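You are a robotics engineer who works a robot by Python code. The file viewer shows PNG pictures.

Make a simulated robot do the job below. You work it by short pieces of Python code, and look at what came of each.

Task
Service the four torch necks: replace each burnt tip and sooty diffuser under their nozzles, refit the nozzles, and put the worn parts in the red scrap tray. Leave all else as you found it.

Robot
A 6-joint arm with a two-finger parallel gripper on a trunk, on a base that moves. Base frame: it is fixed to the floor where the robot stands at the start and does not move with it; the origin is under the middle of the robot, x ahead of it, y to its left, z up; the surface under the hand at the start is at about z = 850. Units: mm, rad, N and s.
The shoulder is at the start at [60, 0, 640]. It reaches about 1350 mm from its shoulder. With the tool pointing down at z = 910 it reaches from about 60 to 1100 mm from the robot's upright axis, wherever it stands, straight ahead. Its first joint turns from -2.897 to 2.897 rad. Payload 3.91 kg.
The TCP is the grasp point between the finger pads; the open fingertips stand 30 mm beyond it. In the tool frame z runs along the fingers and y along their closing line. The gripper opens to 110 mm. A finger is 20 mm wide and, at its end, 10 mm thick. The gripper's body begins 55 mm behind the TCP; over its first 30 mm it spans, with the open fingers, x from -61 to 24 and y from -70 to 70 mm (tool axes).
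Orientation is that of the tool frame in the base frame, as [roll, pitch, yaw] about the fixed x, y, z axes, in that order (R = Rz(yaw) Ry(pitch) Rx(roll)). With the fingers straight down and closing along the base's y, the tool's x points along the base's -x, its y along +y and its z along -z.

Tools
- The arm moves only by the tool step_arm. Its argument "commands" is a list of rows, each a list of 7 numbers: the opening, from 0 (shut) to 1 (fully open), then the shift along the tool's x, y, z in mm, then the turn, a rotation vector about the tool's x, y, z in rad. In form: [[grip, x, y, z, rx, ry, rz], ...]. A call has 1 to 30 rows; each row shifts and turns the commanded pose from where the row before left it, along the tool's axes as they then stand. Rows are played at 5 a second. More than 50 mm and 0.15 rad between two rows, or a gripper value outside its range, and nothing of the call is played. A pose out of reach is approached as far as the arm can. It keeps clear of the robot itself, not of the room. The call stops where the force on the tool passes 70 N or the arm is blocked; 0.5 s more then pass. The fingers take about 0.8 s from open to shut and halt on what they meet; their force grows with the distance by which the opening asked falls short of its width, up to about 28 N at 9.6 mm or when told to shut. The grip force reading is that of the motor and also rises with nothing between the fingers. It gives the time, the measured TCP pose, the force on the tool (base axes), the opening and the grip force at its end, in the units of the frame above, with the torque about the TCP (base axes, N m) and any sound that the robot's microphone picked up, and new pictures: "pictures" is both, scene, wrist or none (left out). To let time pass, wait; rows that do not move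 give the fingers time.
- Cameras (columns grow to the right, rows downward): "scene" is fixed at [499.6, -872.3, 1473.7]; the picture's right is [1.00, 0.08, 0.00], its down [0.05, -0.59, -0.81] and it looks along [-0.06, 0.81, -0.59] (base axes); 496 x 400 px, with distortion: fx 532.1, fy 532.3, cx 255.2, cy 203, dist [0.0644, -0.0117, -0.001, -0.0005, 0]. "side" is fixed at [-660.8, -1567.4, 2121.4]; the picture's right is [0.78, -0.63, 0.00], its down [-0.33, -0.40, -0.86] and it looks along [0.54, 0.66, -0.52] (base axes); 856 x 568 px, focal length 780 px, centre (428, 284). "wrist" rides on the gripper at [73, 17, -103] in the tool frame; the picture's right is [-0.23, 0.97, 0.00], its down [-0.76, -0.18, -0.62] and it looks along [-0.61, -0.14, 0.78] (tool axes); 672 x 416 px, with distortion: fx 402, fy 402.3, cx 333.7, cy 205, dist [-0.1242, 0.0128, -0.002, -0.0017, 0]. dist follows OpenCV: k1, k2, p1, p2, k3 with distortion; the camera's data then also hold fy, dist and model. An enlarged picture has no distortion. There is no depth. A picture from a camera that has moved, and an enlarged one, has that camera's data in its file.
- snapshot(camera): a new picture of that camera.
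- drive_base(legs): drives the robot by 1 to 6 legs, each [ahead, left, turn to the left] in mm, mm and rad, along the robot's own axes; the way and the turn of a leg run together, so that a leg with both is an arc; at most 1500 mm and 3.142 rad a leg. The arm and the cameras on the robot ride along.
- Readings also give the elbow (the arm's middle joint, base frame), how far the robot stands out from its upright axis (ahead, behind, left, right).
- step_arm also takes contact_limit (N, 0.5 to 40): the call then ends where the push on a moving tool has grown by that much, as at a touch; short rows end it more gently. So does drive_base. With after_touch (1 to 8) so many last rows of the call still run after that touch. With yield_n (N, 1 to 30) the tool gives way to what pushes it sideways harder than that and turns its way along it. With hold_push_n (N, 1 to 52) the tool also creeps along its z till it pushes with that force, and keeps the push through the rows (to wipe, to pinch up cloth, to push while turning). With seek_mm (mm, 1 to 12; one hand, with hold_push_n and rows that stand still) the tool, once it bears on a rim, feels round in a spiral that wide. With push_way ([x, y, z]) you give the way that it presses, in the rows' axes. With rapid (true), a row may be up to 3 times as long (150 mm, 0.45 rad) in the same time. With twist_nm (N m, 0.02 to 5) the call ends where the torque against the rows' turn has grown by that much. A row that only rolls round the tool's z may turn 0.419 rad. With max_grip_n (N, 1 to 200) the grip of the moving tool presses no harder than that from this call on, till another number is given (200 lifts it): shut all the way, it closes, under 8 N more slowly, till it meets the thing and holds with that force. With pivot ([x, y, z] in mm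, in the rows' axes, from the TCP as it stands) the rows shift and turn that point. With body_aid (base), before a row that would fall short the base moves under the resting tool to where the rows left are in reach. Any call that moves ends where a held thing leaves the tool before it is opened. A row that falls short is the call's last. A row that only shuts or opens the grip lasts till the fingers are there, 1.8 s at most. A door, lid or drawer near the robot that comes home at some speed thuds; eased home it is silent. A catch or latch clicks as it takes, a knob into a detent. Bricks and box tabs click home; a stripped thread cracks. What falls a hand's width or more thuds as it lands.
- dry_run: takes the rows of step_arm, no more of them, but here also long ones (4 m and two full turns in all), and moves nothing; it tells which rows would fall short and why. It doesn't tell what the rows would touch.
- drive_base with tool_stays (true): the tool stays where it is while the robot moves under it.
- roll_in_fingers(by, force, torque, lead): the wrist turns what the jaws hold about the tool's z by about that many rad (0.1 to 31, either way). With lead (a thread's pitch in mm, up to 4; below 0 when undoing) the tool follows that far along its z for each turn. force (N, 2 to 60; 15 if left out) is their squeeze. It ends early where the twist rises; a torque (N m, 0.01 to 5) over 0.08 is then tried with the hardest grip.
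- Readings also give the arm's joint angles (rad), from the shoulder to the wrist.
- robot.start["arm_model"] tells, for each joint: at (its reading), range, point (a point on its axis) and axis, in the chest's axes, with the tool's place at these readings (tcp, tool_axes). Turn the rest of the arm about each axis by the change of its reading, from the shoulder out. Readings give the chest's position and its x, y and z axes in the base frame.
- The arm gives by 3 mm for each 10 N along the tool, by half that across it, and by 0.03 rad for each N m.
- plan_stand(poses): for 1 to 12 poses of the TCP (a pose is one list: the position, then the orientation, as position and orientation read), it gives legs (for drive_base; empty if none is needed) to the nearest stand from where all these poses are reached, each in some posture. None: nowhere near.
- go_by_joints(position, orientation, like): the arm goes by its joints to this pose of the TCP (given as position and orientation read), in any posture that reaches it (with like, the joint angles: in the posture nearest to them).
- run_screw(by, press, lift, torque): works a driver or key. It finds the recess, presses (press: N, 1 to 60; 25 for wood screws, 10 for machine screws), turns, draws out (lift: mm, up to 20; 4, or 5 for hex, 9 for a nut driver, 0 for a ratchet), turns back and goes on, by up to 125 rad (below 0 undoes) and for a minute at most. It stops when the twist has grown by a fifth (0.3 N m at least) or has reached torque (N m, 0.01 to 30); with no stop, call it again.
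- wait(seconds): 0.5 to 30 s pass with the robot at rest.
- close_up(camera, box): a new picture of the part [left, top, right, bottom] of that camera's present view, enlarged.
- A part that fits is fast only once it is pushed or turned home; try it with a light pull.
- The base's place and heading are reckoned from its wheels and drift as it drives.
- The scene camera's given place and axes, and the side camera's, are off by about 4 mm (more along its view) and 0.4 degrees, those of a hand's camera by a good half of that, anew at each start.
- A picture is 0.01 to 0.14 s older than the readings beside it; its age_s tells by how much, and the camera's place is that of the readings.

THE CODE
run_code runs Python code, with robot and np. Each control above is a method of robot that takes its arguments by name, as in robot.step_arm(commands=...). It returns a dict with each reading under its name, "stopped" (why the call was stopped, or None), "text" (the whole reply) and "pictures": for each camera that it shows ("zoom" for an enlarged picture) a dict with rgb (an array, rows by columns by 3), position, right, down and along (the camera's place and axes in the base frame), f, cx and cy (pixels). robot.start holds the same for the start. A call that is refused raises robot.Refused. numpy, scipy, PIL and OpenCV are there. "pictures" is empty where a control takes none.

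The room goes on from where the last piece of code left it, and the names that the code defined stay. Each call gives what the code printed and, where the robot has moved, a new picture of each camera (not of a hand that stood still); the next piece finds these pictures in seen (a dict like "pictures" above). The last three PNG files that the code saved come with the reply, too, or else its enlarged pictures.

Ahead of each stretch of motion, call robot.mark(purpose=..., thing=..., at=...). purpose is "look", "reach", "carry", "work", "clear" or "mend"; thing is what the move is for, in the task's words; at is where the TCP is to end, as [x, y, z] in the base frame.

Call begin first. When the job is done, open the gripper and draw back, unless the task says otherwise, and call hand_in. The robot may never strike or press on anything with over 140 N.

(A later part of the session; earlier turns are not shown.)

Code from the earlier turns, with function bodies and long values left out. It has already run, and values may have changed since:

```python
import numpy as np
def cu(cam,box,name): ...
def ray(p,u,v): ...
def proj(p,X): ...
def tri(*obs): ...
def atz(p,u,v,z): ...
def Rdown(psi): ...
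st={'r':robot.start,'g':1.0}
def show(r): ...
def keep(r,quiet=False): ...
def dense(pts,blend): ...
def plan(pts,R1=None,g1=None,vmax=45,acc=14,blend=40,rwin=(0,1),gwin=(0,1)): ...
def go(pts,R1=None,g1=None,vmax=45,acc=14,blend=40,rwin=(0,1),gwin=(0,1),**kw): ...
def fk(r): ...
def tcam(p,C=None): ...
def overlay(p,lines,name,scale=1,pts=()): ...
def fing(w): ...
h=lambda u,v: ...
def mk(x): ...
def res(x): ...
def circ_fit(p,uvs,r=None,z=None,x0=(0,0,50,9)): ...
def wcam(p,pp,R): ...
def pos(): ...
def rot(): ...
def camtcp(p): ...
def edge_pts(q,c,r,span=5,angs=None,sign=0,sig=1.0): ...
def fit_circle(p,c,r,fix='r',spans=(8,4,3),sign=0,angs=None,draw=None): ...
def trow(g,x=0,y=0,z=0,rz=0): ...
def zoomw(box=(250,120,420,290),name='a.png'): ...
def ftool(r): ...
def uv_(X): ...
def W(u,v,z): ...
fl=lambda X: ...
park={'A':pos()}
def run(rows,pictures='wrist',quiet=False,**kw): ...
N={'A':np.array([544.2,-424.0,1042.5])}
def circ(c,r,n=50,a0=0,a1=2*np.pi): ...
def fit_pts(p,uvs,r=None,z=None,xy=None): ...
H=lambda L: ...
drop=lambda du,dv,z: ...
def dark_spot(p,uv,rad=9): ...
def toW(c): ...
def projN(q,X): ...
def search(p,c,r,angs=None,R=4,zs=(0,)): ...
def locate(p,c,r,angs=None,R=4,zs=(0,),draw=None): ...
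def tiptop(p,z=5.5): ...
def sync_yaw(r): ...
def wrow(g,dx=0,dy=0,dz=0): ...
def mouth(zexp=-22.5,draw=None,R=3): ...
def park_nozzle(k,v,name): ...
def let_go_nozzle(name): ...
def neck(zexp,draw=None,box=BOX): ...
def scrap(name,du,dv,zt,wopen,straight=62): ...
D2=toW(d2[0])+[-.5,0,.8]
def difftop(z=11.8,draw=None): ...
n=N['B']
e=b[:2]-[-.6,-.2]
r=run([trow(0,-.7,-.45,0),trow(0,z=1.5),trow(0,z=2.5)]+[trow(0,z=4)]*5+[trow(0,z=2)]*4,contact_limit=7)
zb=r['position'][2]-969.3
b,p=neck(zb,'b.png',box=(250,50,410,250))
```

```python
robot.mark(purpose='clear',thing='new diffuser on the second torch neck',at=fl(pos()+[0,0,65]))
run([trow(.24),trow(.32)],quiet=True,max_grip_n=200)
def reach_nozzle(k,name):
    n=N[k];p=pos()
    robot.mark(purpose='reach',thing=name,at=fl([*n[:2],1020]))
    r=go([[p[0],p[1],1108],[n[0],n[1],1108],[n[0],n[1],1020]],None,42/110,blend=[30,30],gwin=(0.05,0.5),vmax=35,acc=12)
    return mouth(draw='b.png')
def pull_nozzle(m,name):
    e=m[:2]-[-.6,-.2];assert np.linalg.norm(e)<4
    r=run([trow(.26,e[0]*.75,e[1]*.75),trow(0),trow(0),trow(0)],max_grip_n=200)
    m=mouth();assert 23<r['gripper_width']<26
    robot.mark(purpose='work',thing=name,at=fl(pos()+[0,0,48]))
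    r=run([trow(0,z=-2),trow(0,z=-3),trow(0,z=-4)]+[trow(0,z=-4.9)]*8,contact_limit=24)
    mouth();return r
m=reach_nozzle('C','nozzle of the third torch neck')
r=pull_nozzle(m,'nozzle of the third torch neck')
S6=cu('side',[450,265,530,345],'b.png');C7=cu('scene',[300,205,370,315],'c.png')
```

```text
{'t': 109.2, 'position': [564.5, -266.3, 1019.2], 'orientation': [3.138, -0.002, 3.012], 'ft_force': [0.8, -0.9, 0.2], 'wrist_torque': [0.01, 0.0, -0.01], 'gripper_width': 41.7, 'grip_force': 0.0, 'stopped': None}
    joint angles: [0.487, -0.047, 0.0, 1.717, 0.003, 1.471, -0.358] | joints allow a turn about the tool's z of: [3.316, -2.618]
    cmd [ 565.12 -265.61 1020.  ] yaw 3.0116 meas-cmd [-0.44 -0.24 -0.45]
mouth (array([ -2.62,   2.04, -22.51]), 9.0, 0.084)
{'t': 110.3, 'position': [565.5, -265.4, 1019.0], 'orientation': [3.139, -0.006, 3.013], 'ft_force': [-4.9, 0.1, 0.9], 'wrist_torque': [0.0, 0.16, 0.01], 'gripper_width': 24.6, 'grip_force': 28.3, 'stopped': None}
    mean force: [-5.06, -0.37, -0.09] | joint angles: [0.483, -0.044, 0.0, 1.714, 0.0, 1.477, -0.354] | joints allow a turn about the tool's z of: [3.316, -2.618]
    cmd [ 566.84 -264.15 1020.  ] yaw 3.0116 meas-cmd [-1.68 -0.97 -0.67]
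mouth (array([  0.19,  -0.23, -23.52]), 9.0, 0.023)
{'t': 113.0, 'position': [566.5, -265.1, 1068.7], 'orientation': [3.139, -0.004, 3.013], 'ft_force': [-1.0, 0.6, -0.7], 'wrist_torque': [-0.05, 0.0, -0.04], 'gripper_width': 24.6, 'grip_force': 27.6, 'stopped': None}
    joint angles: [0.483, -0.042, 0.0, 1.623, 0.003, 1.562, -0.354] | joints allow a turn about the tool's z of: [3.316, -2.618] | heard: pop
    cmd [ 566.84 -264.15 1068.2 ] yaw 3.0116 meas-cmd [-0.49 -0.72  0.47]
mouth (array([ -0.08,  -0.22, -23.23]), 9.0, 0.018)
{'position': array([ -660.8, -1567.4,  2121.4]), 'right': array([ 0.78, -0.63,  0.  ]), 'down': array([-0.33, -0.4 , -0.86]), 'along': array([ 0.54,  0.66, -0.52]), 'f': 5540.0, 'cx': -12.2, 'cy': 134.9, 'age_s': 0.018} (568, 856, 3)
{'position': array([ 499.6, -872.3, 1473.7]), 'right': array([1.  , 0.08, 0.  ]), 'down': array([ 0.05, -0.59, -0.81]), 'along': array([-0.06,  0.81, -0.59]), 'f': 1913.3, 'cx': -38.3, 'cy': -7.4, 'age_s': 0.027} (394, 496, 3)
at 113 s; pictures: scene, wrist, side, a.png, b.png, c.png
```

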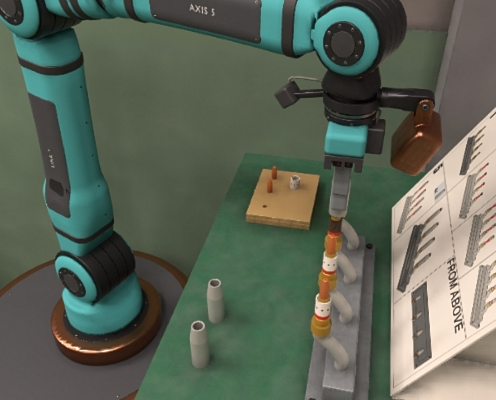

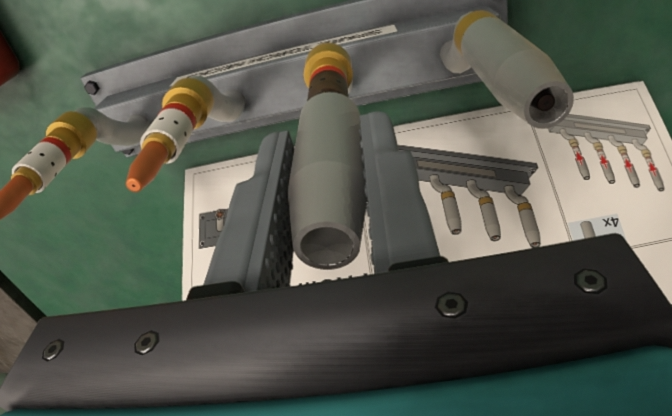

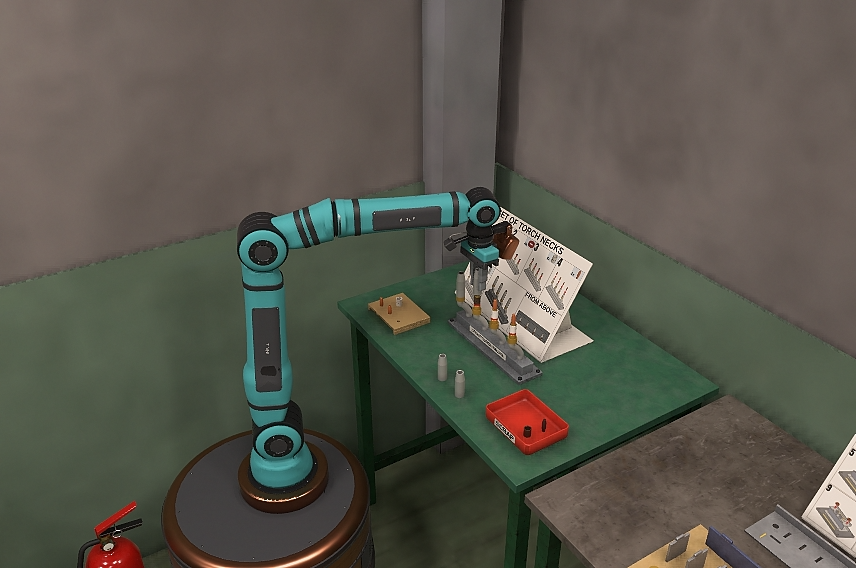

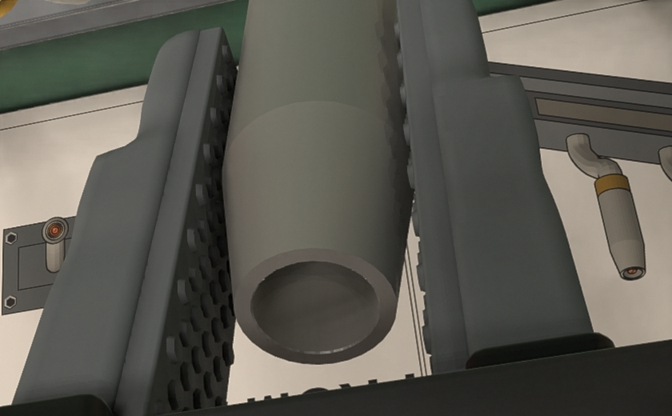

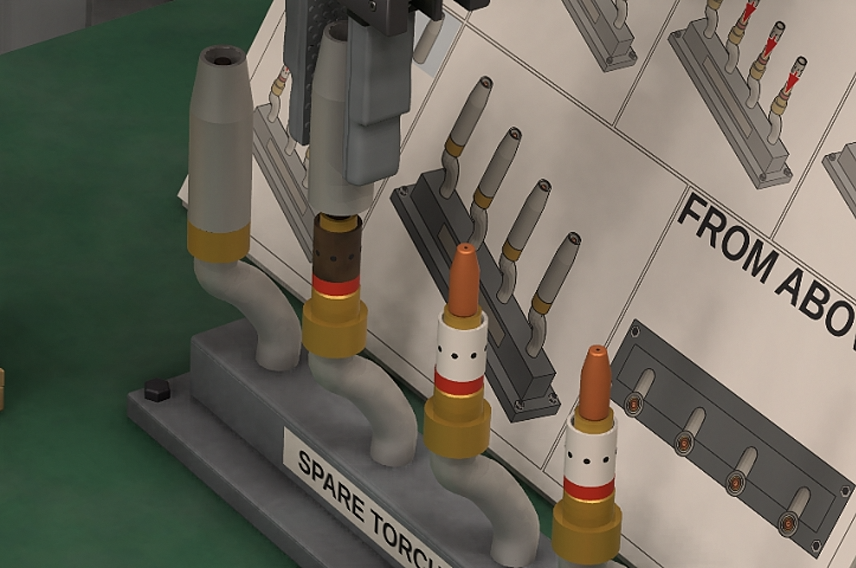

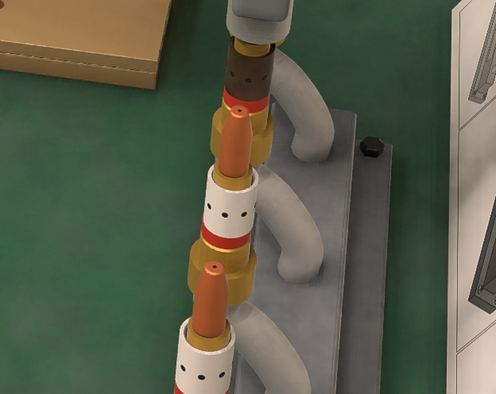

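```python
r=park_nozzle('C',160,'nozzle of the third torch neck')
assert r['stopped'] and 897<park['C'][2]<902
let_go_nozzle('nozzle of the third torch neck')
N['C']=np.array([565.3,-265.1,1042.4])
def reach_tip(k,name):
    p=pos();n=N[k]
    robot.mark(purpose='reach',thing=name,at=fl([*n[:2],1045.5]))
    r=go([[p[0],p[1],1095],[*n[:2],1110],[*n[:2],1045.5]],g1=24/110,gwin=(0.3,0.8),blend=[70,30],vmax=42,acc=12)
    b,p=neck(76.5,'b.png');return b
b=reach_tip('C','burnt tip of the third torch neck')
```

```text
{'t': 116.2, 'position': [405.1, -242.5, 909.0], 'orientation': [3.139, -0.002, 3.013], 'ft_force': [0.4, 0.4, -0.6], 'wrist_torque': [0.01, 0.0, -0.03], 'gripper_width': 24.6, 'grip_force': 28.4, 'stopped': None}
    joint angles: [0.618, -0.276, 0.0, 2.131, 0.002, 1.288, -0.487] | joints allow a turn about the tool's z of: [3.491, -2.443]
    cmd [ 406.63 -243.9   906.  ] yaw 3.0116 meas-cmd [-1.12  1.15  2.24]
{'t': 117.8, 'position': [405.8, -242.4, 899.1], 'orientation': [3.139, -0.002, 3.013], 'ft_force': [-0.9, 1.3, 1.6], 'wrist_torque': [0.01, 0.0, 0.02], 'gripper_width': 24.6, 'grip_force': 28.1, 'stopped': "stopped in row 5: the force on the tool changed by as much as was asked; the commanded pose now lies on the row's line, as far along as the tool got"}
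    joint angles: [0.616, -0.271, 0.0, 2.143, 0.003, 1.272, -0.487] | joints allow a turn about the tool's z of: [3.491, -2.443] | stopped in row 5: the force on the tool changed by as much as was asked; the commanded pose now lies on the row's line, as far along as the tool got
    cmd [ 406.63 -243.9   899.44] yaw 3.0116 meas-cmd [-1.03  1.41  0.  ]
{'t': 121.8, 'position': [565.1, -264.2, 1043.3], 'orientation': [3.138, 0.0, 3.012], 'ft_force': [-0.4, -0.5, 0.0], 'wrist_torque': [-0.04, -0.01, 0.02], 'gripper_width': 24.4, 'grip_force': 0.2, 'stopped': None}
    joint angles: [0.485, -0.049, 0.0, 1.672, 0.003, 1.517, -0.356] | joints allow a turn about the tool's z of: [3.316, -2.618]
    cmd [ 565.3 -265.1 1045.5] yaw 3.0116 meas-cmd [-0.58  0.53 -1.56]
band (array([-0.57, -1.29, 75.21]), 12.5, 0.035)
at 122 s; pictures: scene, wrist, side, a.png, b.png
```

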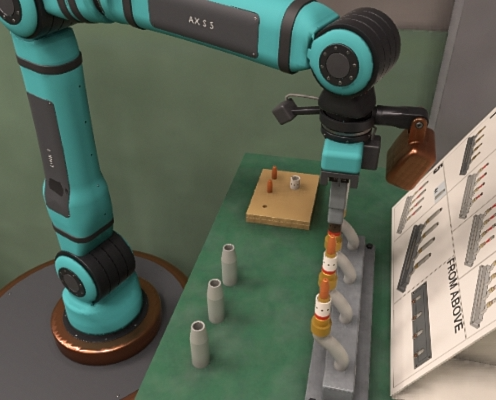

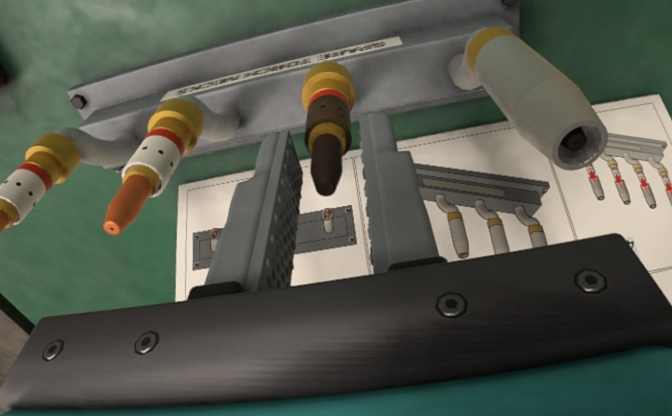

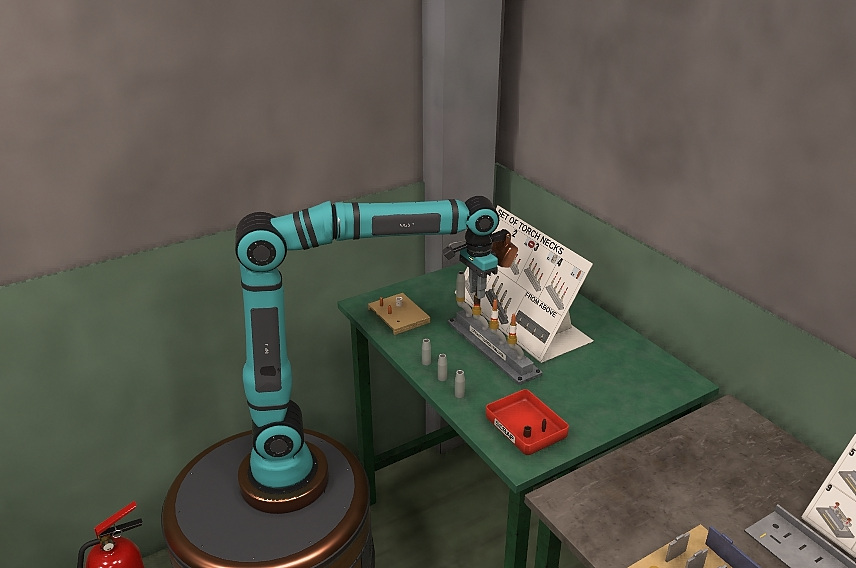

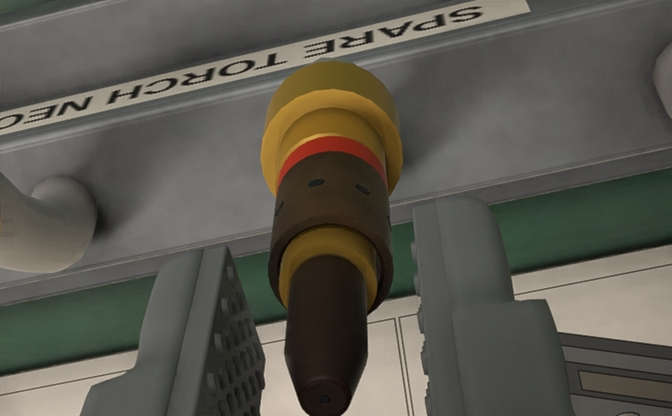

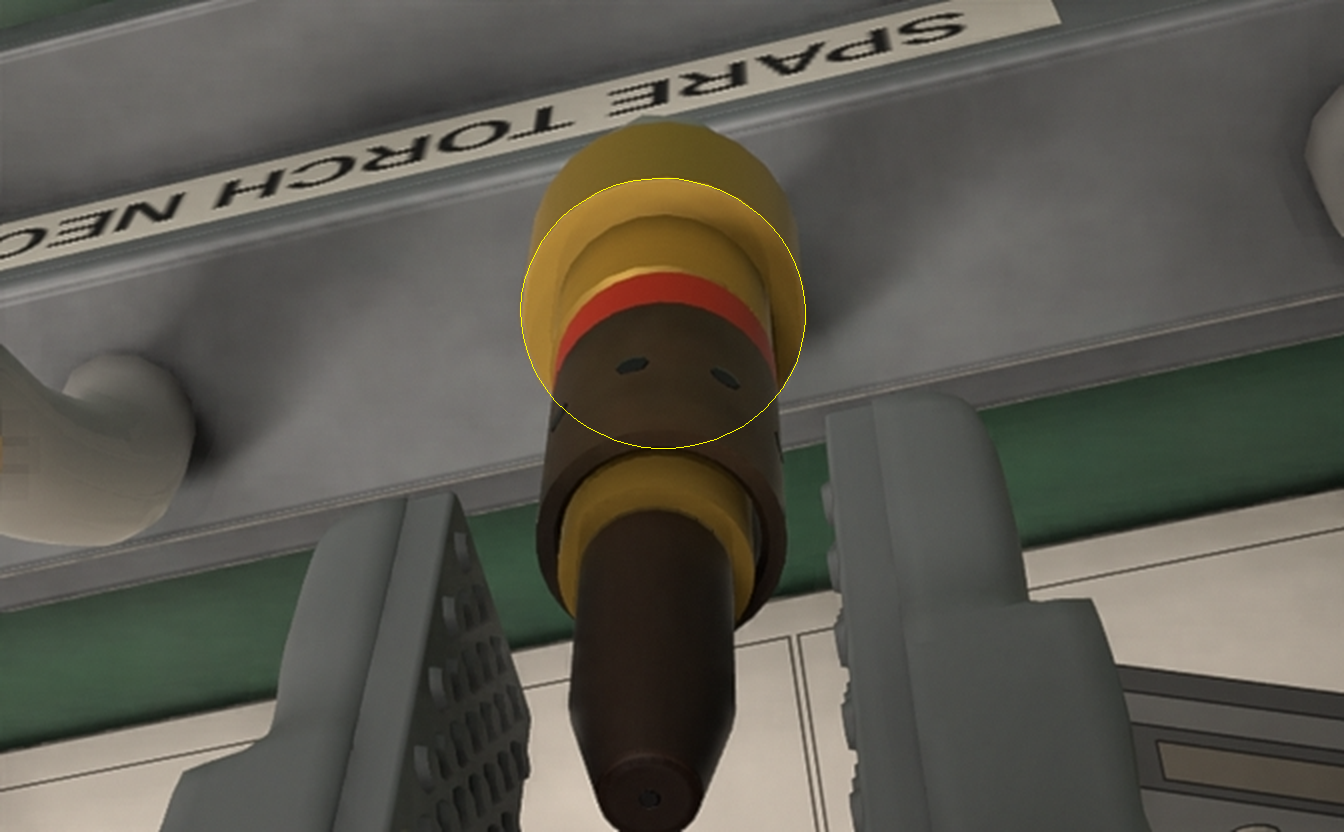

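```python
r=run([trow(.13,0,-0.8,-0.7),trow(0),trow(0),trow(0)])
b,p=neck(76)
robot.mark(purpose='work',thing='burnt tip of the third torch neck',at=fl(pos()+[0,0,14]))
r=run([trow(0,z=-1.5),trow(0,z=-1.5),trow(0,z=-2),trow(0,z=-2),trow(0,z=-3),trow(0,z=-4)],contact_limit=3)
b,p=neck(r['position'][2]-969.3,'b.png')
```

```text
{'t': 122.9, 'position': [564.1, -265.3, 1045.1], 'orientation': [3.138, -0.002, 3.012], 'ft_force': [0.2, 0.0, 0.3], 'wrist_torque': [0.02, 0.03, 0.02], 'gripper_width': 9.4, 'grip_force': 28.2, 'stopped': None}
    mean force: [-0.08, -0.04, -0.14] | joint angles: [0.487, -0.047, 0.0, 1.67, 0.003, 1.52, -0.358] | joints allow a turn about the tool's z of: [3.316, -2.618]
    cmd [ 565.2  -265.89 1046.2 ] yaw 3.0116 meas-cmd [-0.53  0.09 -1.54]
band (array([-0.53, -0.26, 75.7 ]), 12.5, 0.03)
{'t': 124.6, 'position': [565.7, -265.7, 1058.4], 'orientation': [3.138, -0.002, 3.012], 'ft_force': [-0.5, -0.4, -0.1], 'wrist_torque': [0.0, 0.01, 0.01], 'gripper_width': 9.4, 'grip_force': 28.4, 'stopped': None}
    joint angles: [0.487, -0.045, 0.0, 1.642, 0.003, 1.545, -0.356] | joints allow a turn about the tool's z of: [3.316, -2.618]
    cmd [ 565.2  -265.89 1060.2 ] yaw 3.0116 meas-cmd [ 0.03  0.74 -1.58]
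band (array([ 0.4 , -0.02, 89.08]), 12.5, 0.032)
at 125 s; pictures: scene, wrist, side, a.png, b.png
```

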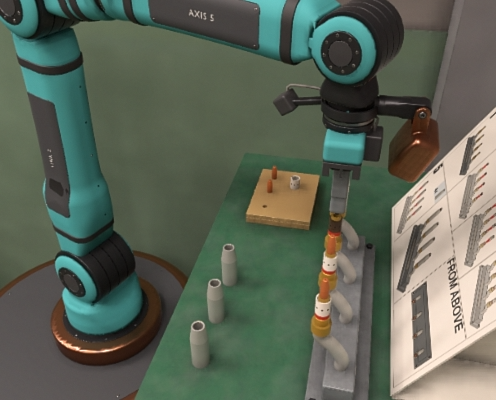

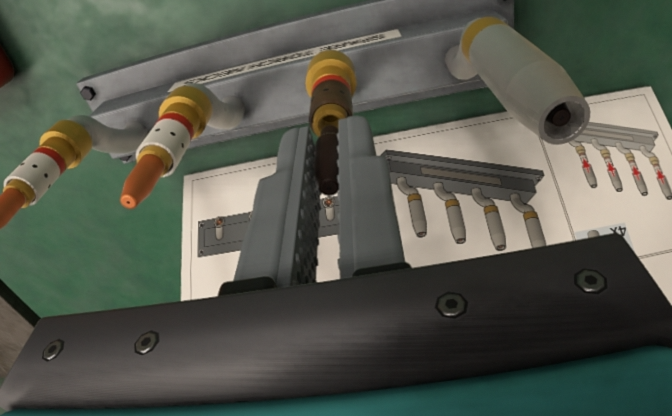

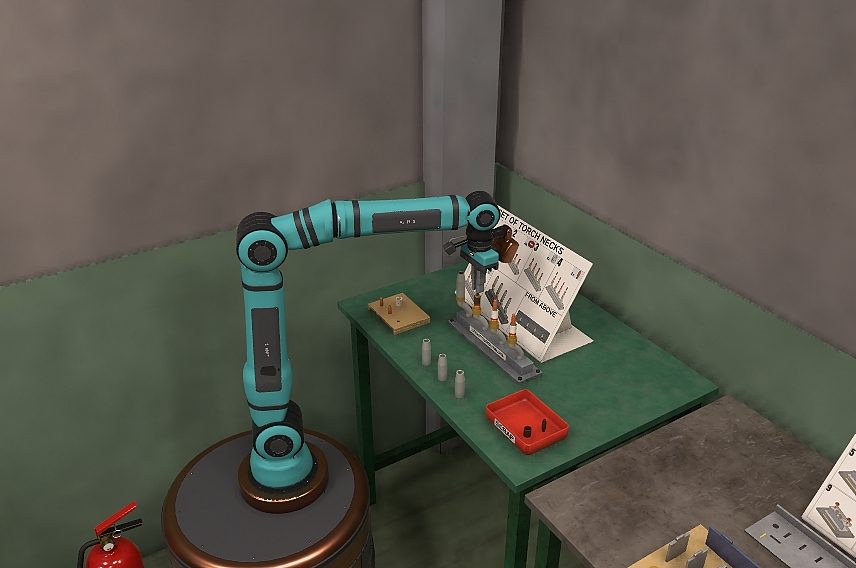

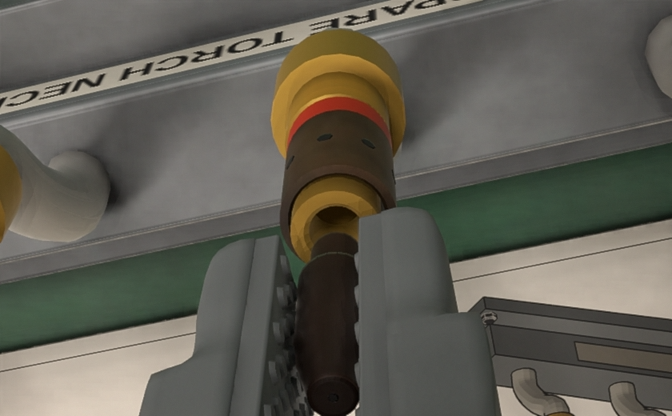

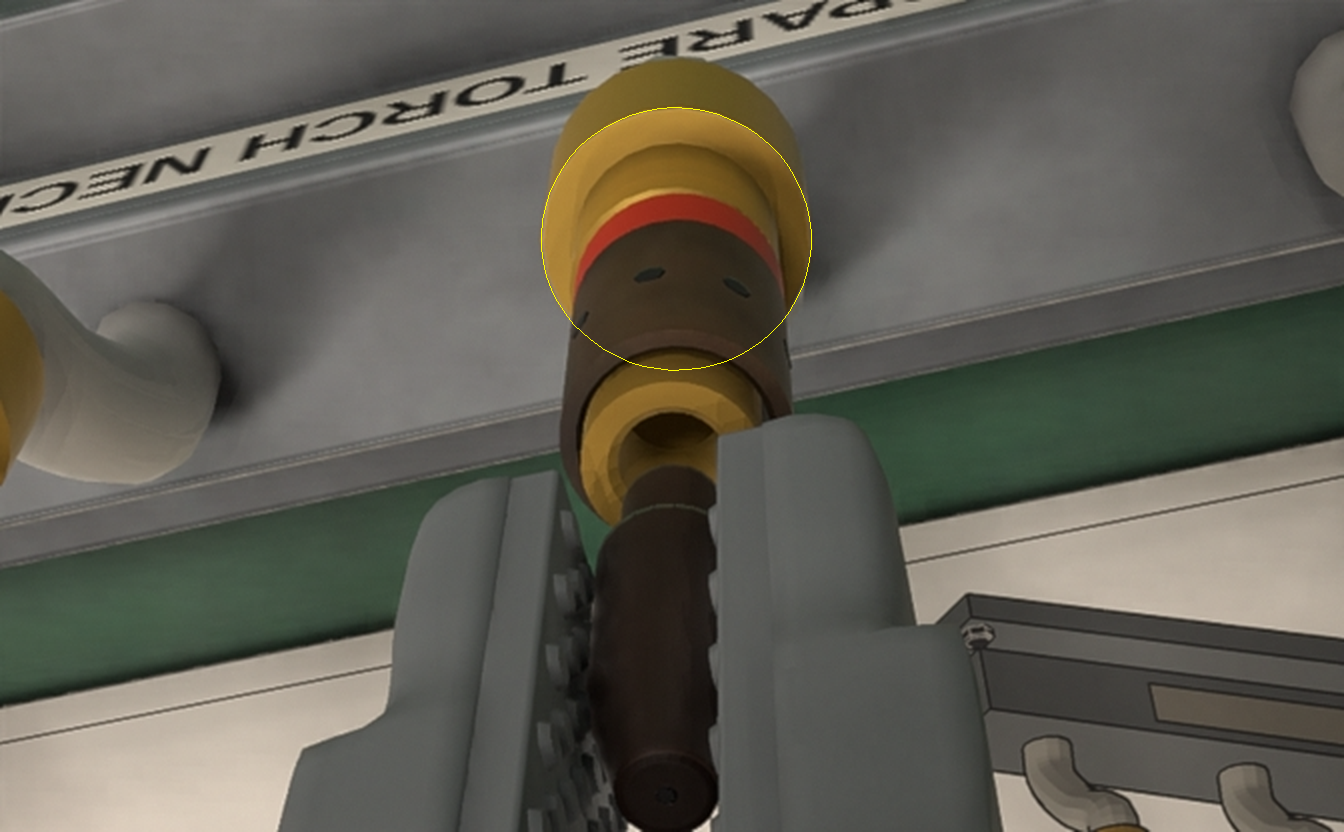

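```python
r=scrap('burnt tip',25,15,895.5,24,straight=60)
def reach_diff(k,name):
    p=pos();n=N[k]
    robot.mark(purpose='reach',thing=name,at=fl([*n[:2],1021]))
    r=go([[p[0],p[1],1100],[*n[:2],1115],[*n[:2],1021]],g1=34/110,gwin=(0.2,0.6),blend=[110,30],vmax=45,acc=12)
    b,p=neck(52,'b.png',box=(250,70,410,250));return b
N['C']=np.array([565.2,-265.6,1042.4])
b=reach_diff('C','sooty diffuser of the third torch neck')
S8=cu('side',[480,385,575,455],'c.png')
```

```text
{'t': 128.2, 'position': [459.0, -588.5, 899.6], 'orientation': [3.137, -0.002, 3.012], 'ft_force': [-0.5, 0.3, -0.2], 'wrist_torque': [-0.02, -0.01, -0.03], 'gripper_width': 9.4, 'grip_force': 27.3, 'stopped': None}
    joint angles: [0.976, 0.211, 0.0, 1.632, 0.002, 1.3, -0.846] | joints allow a turn about the tool's z of: [3.84, -2.094]
    cmd [ 458.77 -589.45  901.5 ] yaw 3.0116 meas-cmd [ 0.27  0.96 -2.  ]
{'t': 129.4, 'position': [459.0, -588.7, 894.4], 'orientation': [3.137, -0.002, 3.012], 'ft_force': [-0.7, 0.3, 0.2], 'wrist_torque': [-0.01, -0.01, 0.01], 'gripper_width': 9.4, 'grip_force': 27.9, 'stopped': "stopped in row 2: the force on the tool changed by as much as was asked; the commanded pose now lies on the row's line, as far along as the tool got"}
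    joint angles: [0.977, 0.211, 0.0, 1.639, 0.002, 1.292, -0.848] | joints allow a turn about the tool's z of: [3.84, -2.094] | stopped in row 2: the force on the tool changed by as much as was asked; the commanded pose now lies on the row's line, as far along as the tool got
    cmd [ 458.77 -589.45  894.25] yaw 3.0116 meas-cmd [0.27 0.44 0.  ]
{'t': 134.4, 'position': [564.7, -264.6, 1023.3], 'orientation': [3.138, 0.003, 3.016], 'ft_force': [0.5, -0.2, 0.3], 'wrist_torque': [-0.01, 0.02, -0.03], 'gripper_width': 34.0, 'grip_force': 0.0, 'stopped': None}
    joint angles: [0.487, -0.049, 0.0, 1.712, 0.007, 1.475, -0.36] | joints allow a turn about the tool's z of: [3.316, -2.618]
    cmd [ 565.2 -265.6 1021. ] yaw 3.0116 meas-cmd [-0.19  0.69  2.75]
band (array([-0.13, -0.77, 54.36]), 12.5, 0.033)
{'position': array([ -660.8, -1567.4,  2121.4]), 'right': array([ 0.78, -0.63,  0.  ]), 'down': array([-0.33, -0.4 , -0.86]), 'along': array([ 0.54,  0.66, -0.52]), 'f': 6331.4, 'cx': -379.4, 'cy': -819.5, 'age_s': 0.046} (568, 856, 3)
at 134 s; pictures: scene, wrist, side, a.png, b.png, c.png
```

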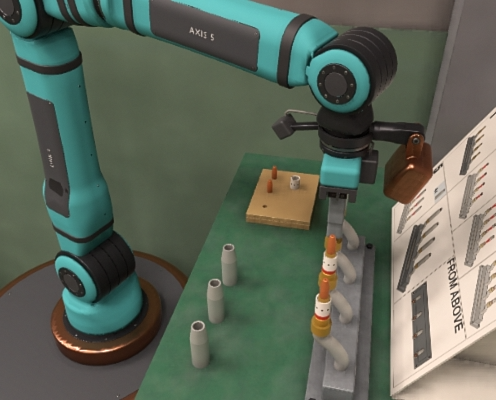

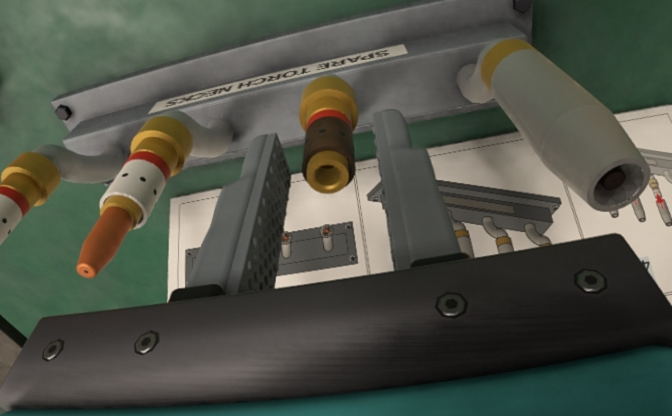

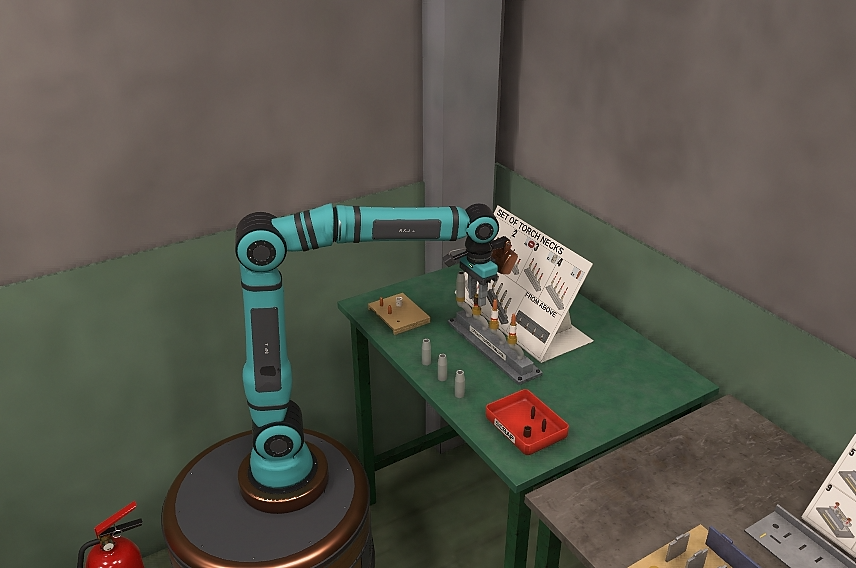

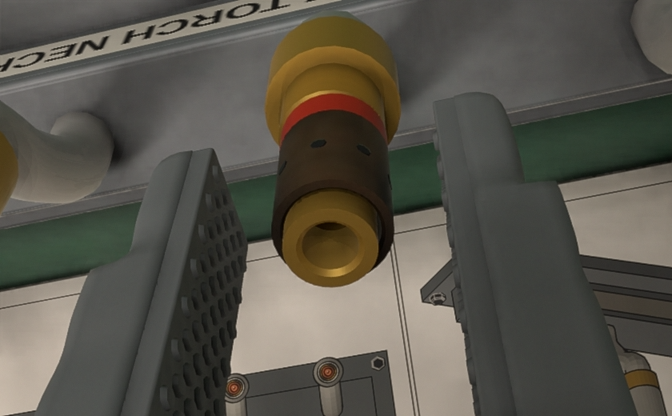

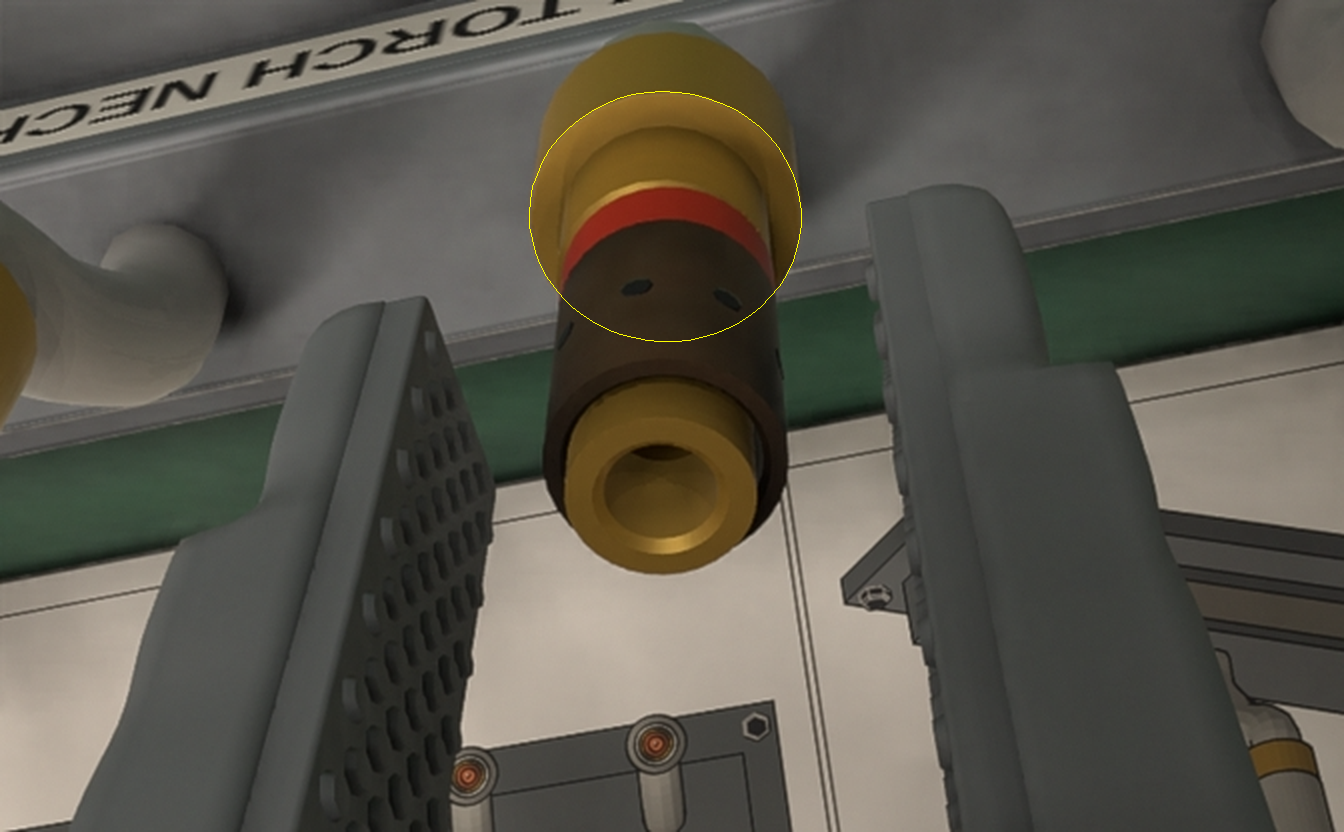

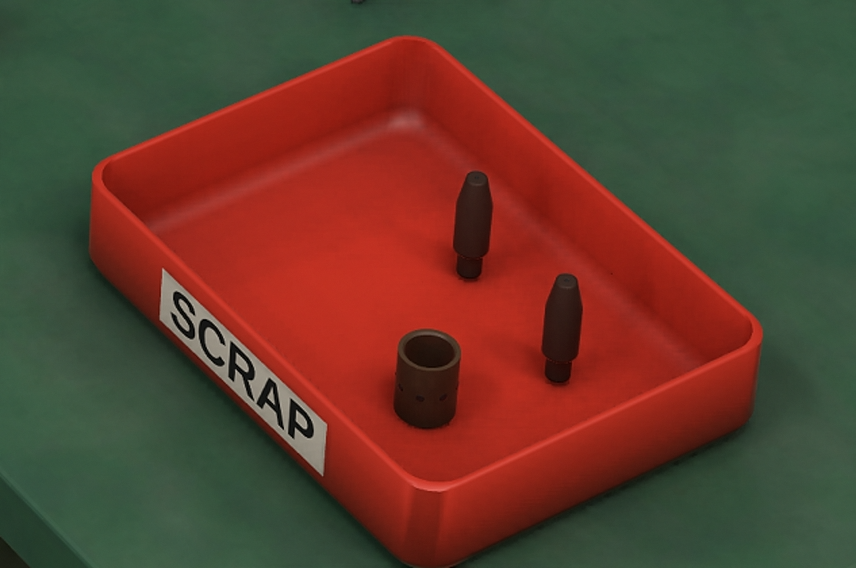

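```python
r=run([trow(.22,0.3,-0.4,1.8),trow(0),trow(0),trow(0)],max_grip_n=14)
assert 16<r['gripper_width']<19
b,p=neck(52,None,box=(250,70,410,250))
robot.mark(purpose='work',thing='sooty diffuser of the third torch neck',at=fl(pos()+[0,0,32]))
r=run([trow(0,z=-2),trow(0,z=-3)]+[trow(0,z=-4.5)]*6,contact_limit=8)
assert not r['stopped']
d=difftop(b[2]-40.2)
r=scrap('sooty diffuser',-25,28,888.5+(b[2]-51.8),30,straight=68)
robot.mark(purpose='reach',thing='new diffuser on the board',at=fl(D2+[0,0,12]))
p=pos();t=D2
r=go([[p[0],p[1],1040],[t[0],t[1],1040],[t[0],t[1],903]],g1=32/110,blend=[100,80],vmax=48,acc=12)
d=difftop(12,'b.png')
S8=cu('side',[480,385,575,455],'c.png')
```

```text
{'t': 136.0, 'position': [564.6, -265.1, 1021.8], 'orientation': [3.14, 0.001, 3.013], 'ft_force': [0.2, -0.6, -0.1], 'wrist_torque': [0.04, 0.01, 0.02], 'gripper_width': 17.7, 'grip_force': 11.8, 'stopped': None}
    mean force: [0.11, 0.19, -0.19] | joint angles: [0.487, -0.049, 0.0, 1.714, 0.002, 1.473, -0.36] | joints allow a turn about the tool's z of: [3.316, -2.618]
    cmd [ 564.85 -265.96 1019.2 ] yaw 3.0116 meas-cmd [-0.25  0.24  2.05]
band (array([-0.12,  0.22, 52.29]), 12.5, 0.032)
{'t': 138.1, 'position': [563.7, -265.6, 1053.1], 'orientation': [3.14, 0.001, 3.013], 'ft_force': [0.4, -0.7, 1.0], 'wrist_torque': [0.03, 0.02, 0.01], 'gripper_width': 17.7, 'grip_force': 11.7, 'stopped': None}
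    joint angles: [0.485, -0.049, 0.0, 1.658, 0.002, 1.529, -0.36] | joints allow a turn about the tool's z of: [3.316, -2.618]
    cmd [ 564.85 -265.96 1051.2 ] yaw 3.0116 meas-cmd [-0.54  0.32  1.79]
diffuser top (array([-0.5 , -0.17, 12.67]), 9.22, 0.016)
{'t': 141.9, 'position': [410.9, -570.1, 896.2], 'orientation': [3.14, 0.001, 3.013], 'ft_force': [-0.2, 0.5, 0.5], 'wrist_torque': [0.01, -0.01, 0.0], 'gripper_width': 17.7, 'grip_force': 11.9, 'stopped': None}
    joint angles: [1.021, 0.14, 0.0, 1.73, 0.003, 1.269, -0.895] | joints allow a turn about the tool's z of: [3.84, -2.094]
    cmd [ 410.93 -569.93  894.99] yaw 3.0116 meas-cmd [0.37 0.36 1.59]
{'t': 142.7, 'position': [410.0, -569.5, 890.5], 'orientation': [3.14, 0.001, 3.013], 'ft_force': [0.7, 0.2, 0.2], 'wrist_torque': [0.02, -0.01, 0.02], 'gripper_width': 17.7, 'grip_force': 11.6, 'stopped': None}
    joint angles: [1.021, 0.141, 0.0, 1.738, 0.003, 1.258, -0.895] | joints allow a turn about the tool's z of: [3.84, -2.094]
    cmd [ 410.93 -569.93  888.99] yaw 3.0116 meas-cmd [-1.29  1.14  1.53]
{'t': 149.1, 'position': [506.6, 9.0, 905.4], 'orientation': [3.138, -0.001, 3.015], 'ft_force': [0.0, -0.2, 0.7], 'wrist_torque': [0.0, -0.01, 0.01], 'gripper_width': 31.8, 'grip_force': 0.1, 'stopped': None}
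    joint angles: [-0.019, -0.232, 0.0, 2.101, 0.003, 1.272, 0.143] | joints allow a turn about the tool's z of: [2.793, -3.142]
    cmd [506.17  10.23 903.  ] yaw 3.0116 meas-cmd [ 0.93 -1.25  2.22]
diffuser top (array([ 0.88,  0.88, 13.68]), 9.22, 0.013)
{'position': array([ -660.8, -1567.4,  2121.4]), 'right': array([ 0.78, -0.63,  0.  ]), 'down': array([-0.33, -0.4 , -0.86]), 'along': array([ 0.54,  0.66, -0.52]), 'f': 6331.4, 'cx': -379.4, 'cy': -819.5, 'age_s': 0.025} (568, 856, 3)
at 149 s; pictures: scene, wrist, side, a.png, b.png, c.png
```

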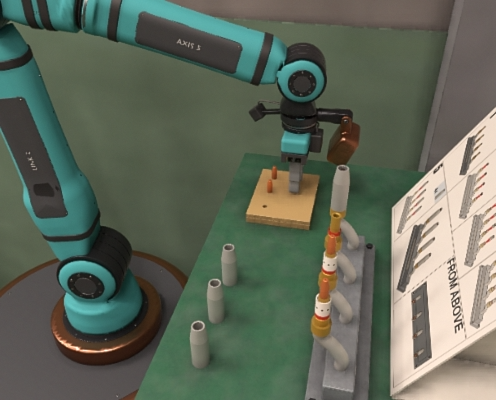

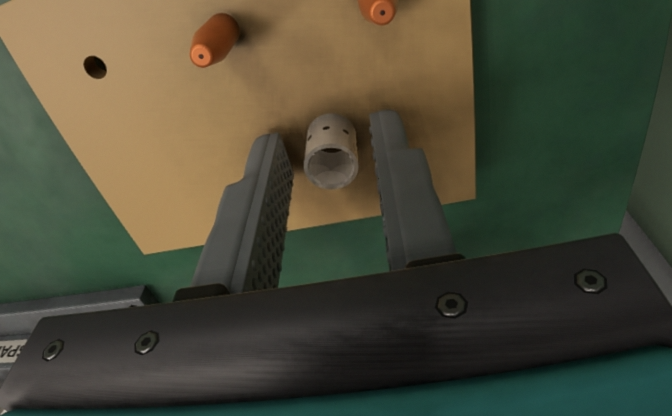

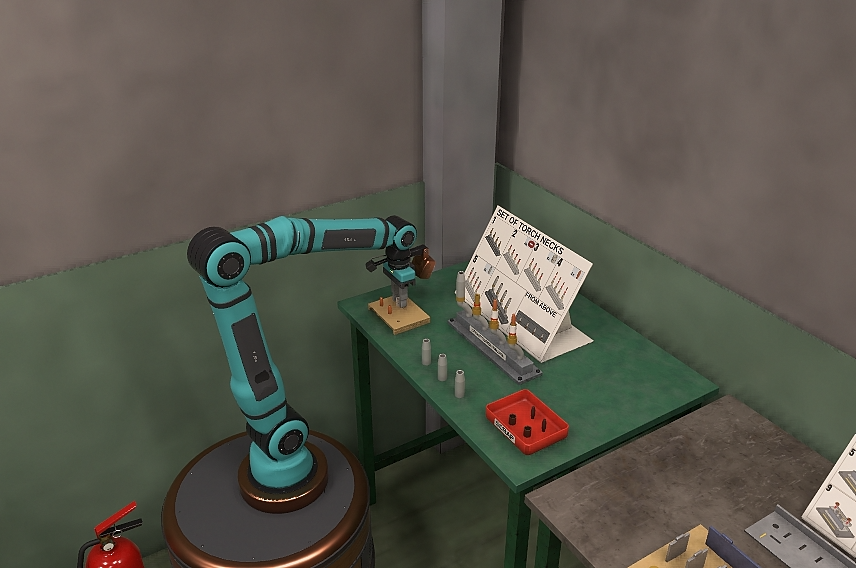

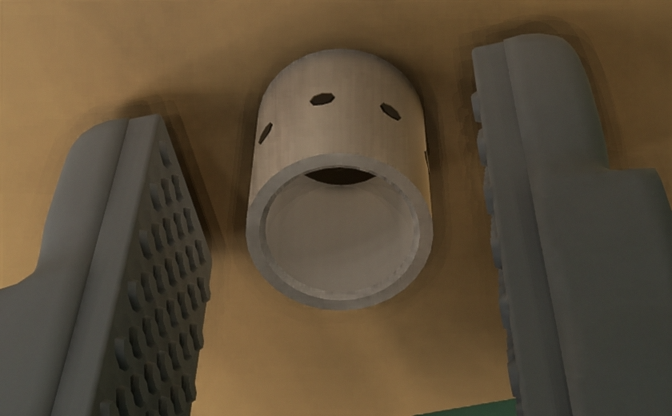

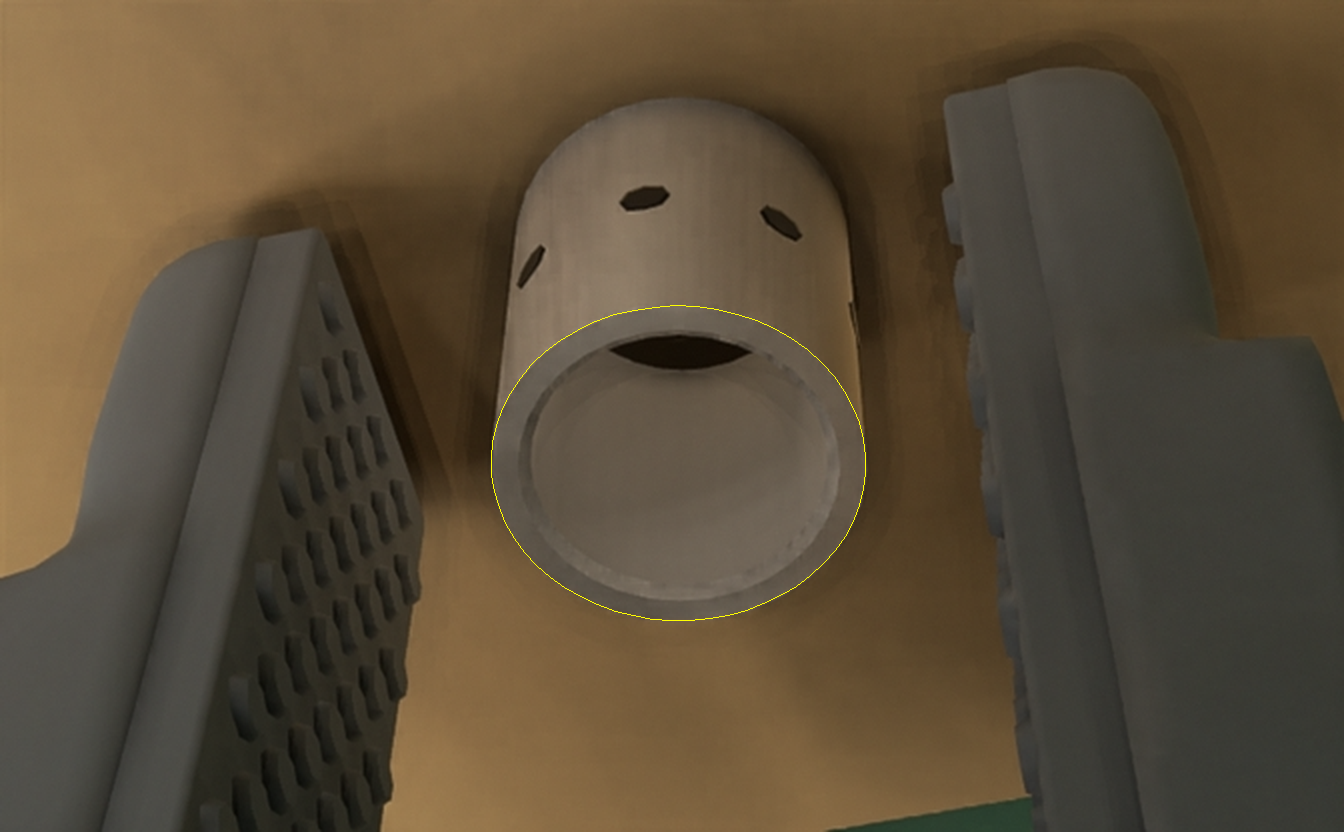

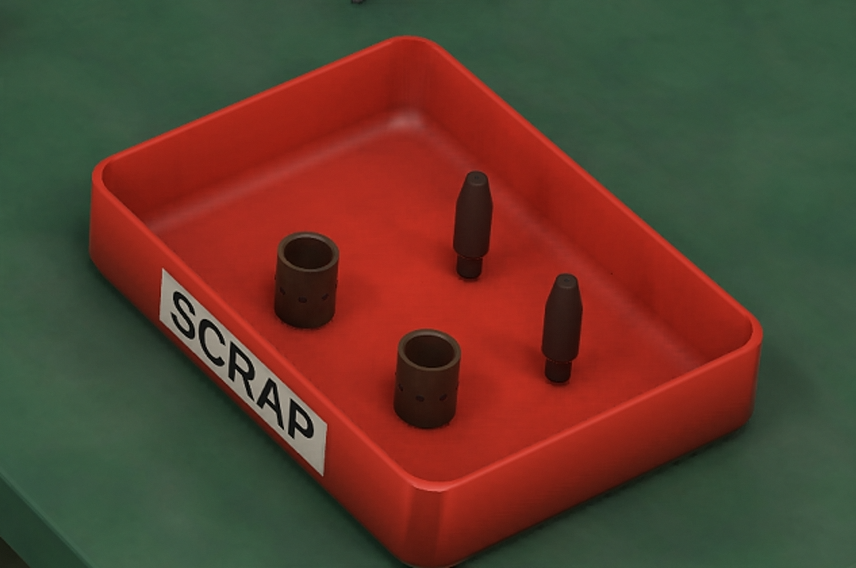

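```python
st['p'][2]+=1.7
r=run([trow(0.22,1.1,0.9,1.3),trow(0),trow(0),trow(0)],max_grip_n=14)
d=difftop()
n=N['C']
robot.mark(purpose='carry',thing='new diffuser to the third torch neck',at=fl([*n[:2],1021]))
p=pos()
r=go([[p[0],p[1],1125],[n[0],n[1],1120],[n[0],n[1],1055]],blend=[100,40],vmax=45,acc=11)
d=difftop()
b,p=neck(85.7,'b.png')
print(b[:2]-d[:2])
```

```text
{'t': 150.6, 'position': [505.5, 9.8, 903.4], 'orientation': [3.139, -0.002, 3.016], 'ft_force': [0.9, 0.1, -0.3], 'wrist_torque': [0.04, -0.02, -0.05], 'gripper_width': 17.4, 'grip_force': 12.4, 'stopped': None}
    mean force: [-0.13, 0.08, -0.1] | joint angles: [-0.023, -0.234, 0.0, 2.103, 0.003, 1.272, 0.147] | joints allow a turn about the tool's z of: [2.793, -3.142]
    cmd [505.19  11.26 903.4 ] yaw 3.0116 meas-cmd [ 0.94 -1.07  0.27]
diffuser top (array([-0.47, -0.05, 12.7 ]), 9.22, 0.018)
{'t': 154.8, 'position': [566.1, -266.8, 1053.3], 'orientation': [3.138, -0.003, 3.016], 'ft_force': [-0.8, -0.1, -0.6], 'wrist_torque': [-0.01, -0.01, -0.04], 'gripper_width': 17.4, 'grip_force': 12.6, 'stopped': None}
    joint angles: [0.487, -0.044, 0.0, 1.648, 0.002, 1.538, -0.361] | joints allow a turn about the tool's z of: [3.316, -2.618]
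    cmd [ 565.2 -265.6 1055. ] yaw 3.0116 meas-cmd [ 0.69 -1.07 -1.6 ]
diffuser top (array([-0.61, -0.11, 12.87]), 9.22, 0.018)
band (array([ 1.27,  0.8 , 85.04]), 12.5, 0.029)
[1.88 0.91]
at 155 s; pictures: scene, wrist, side, a.png, b.png
```

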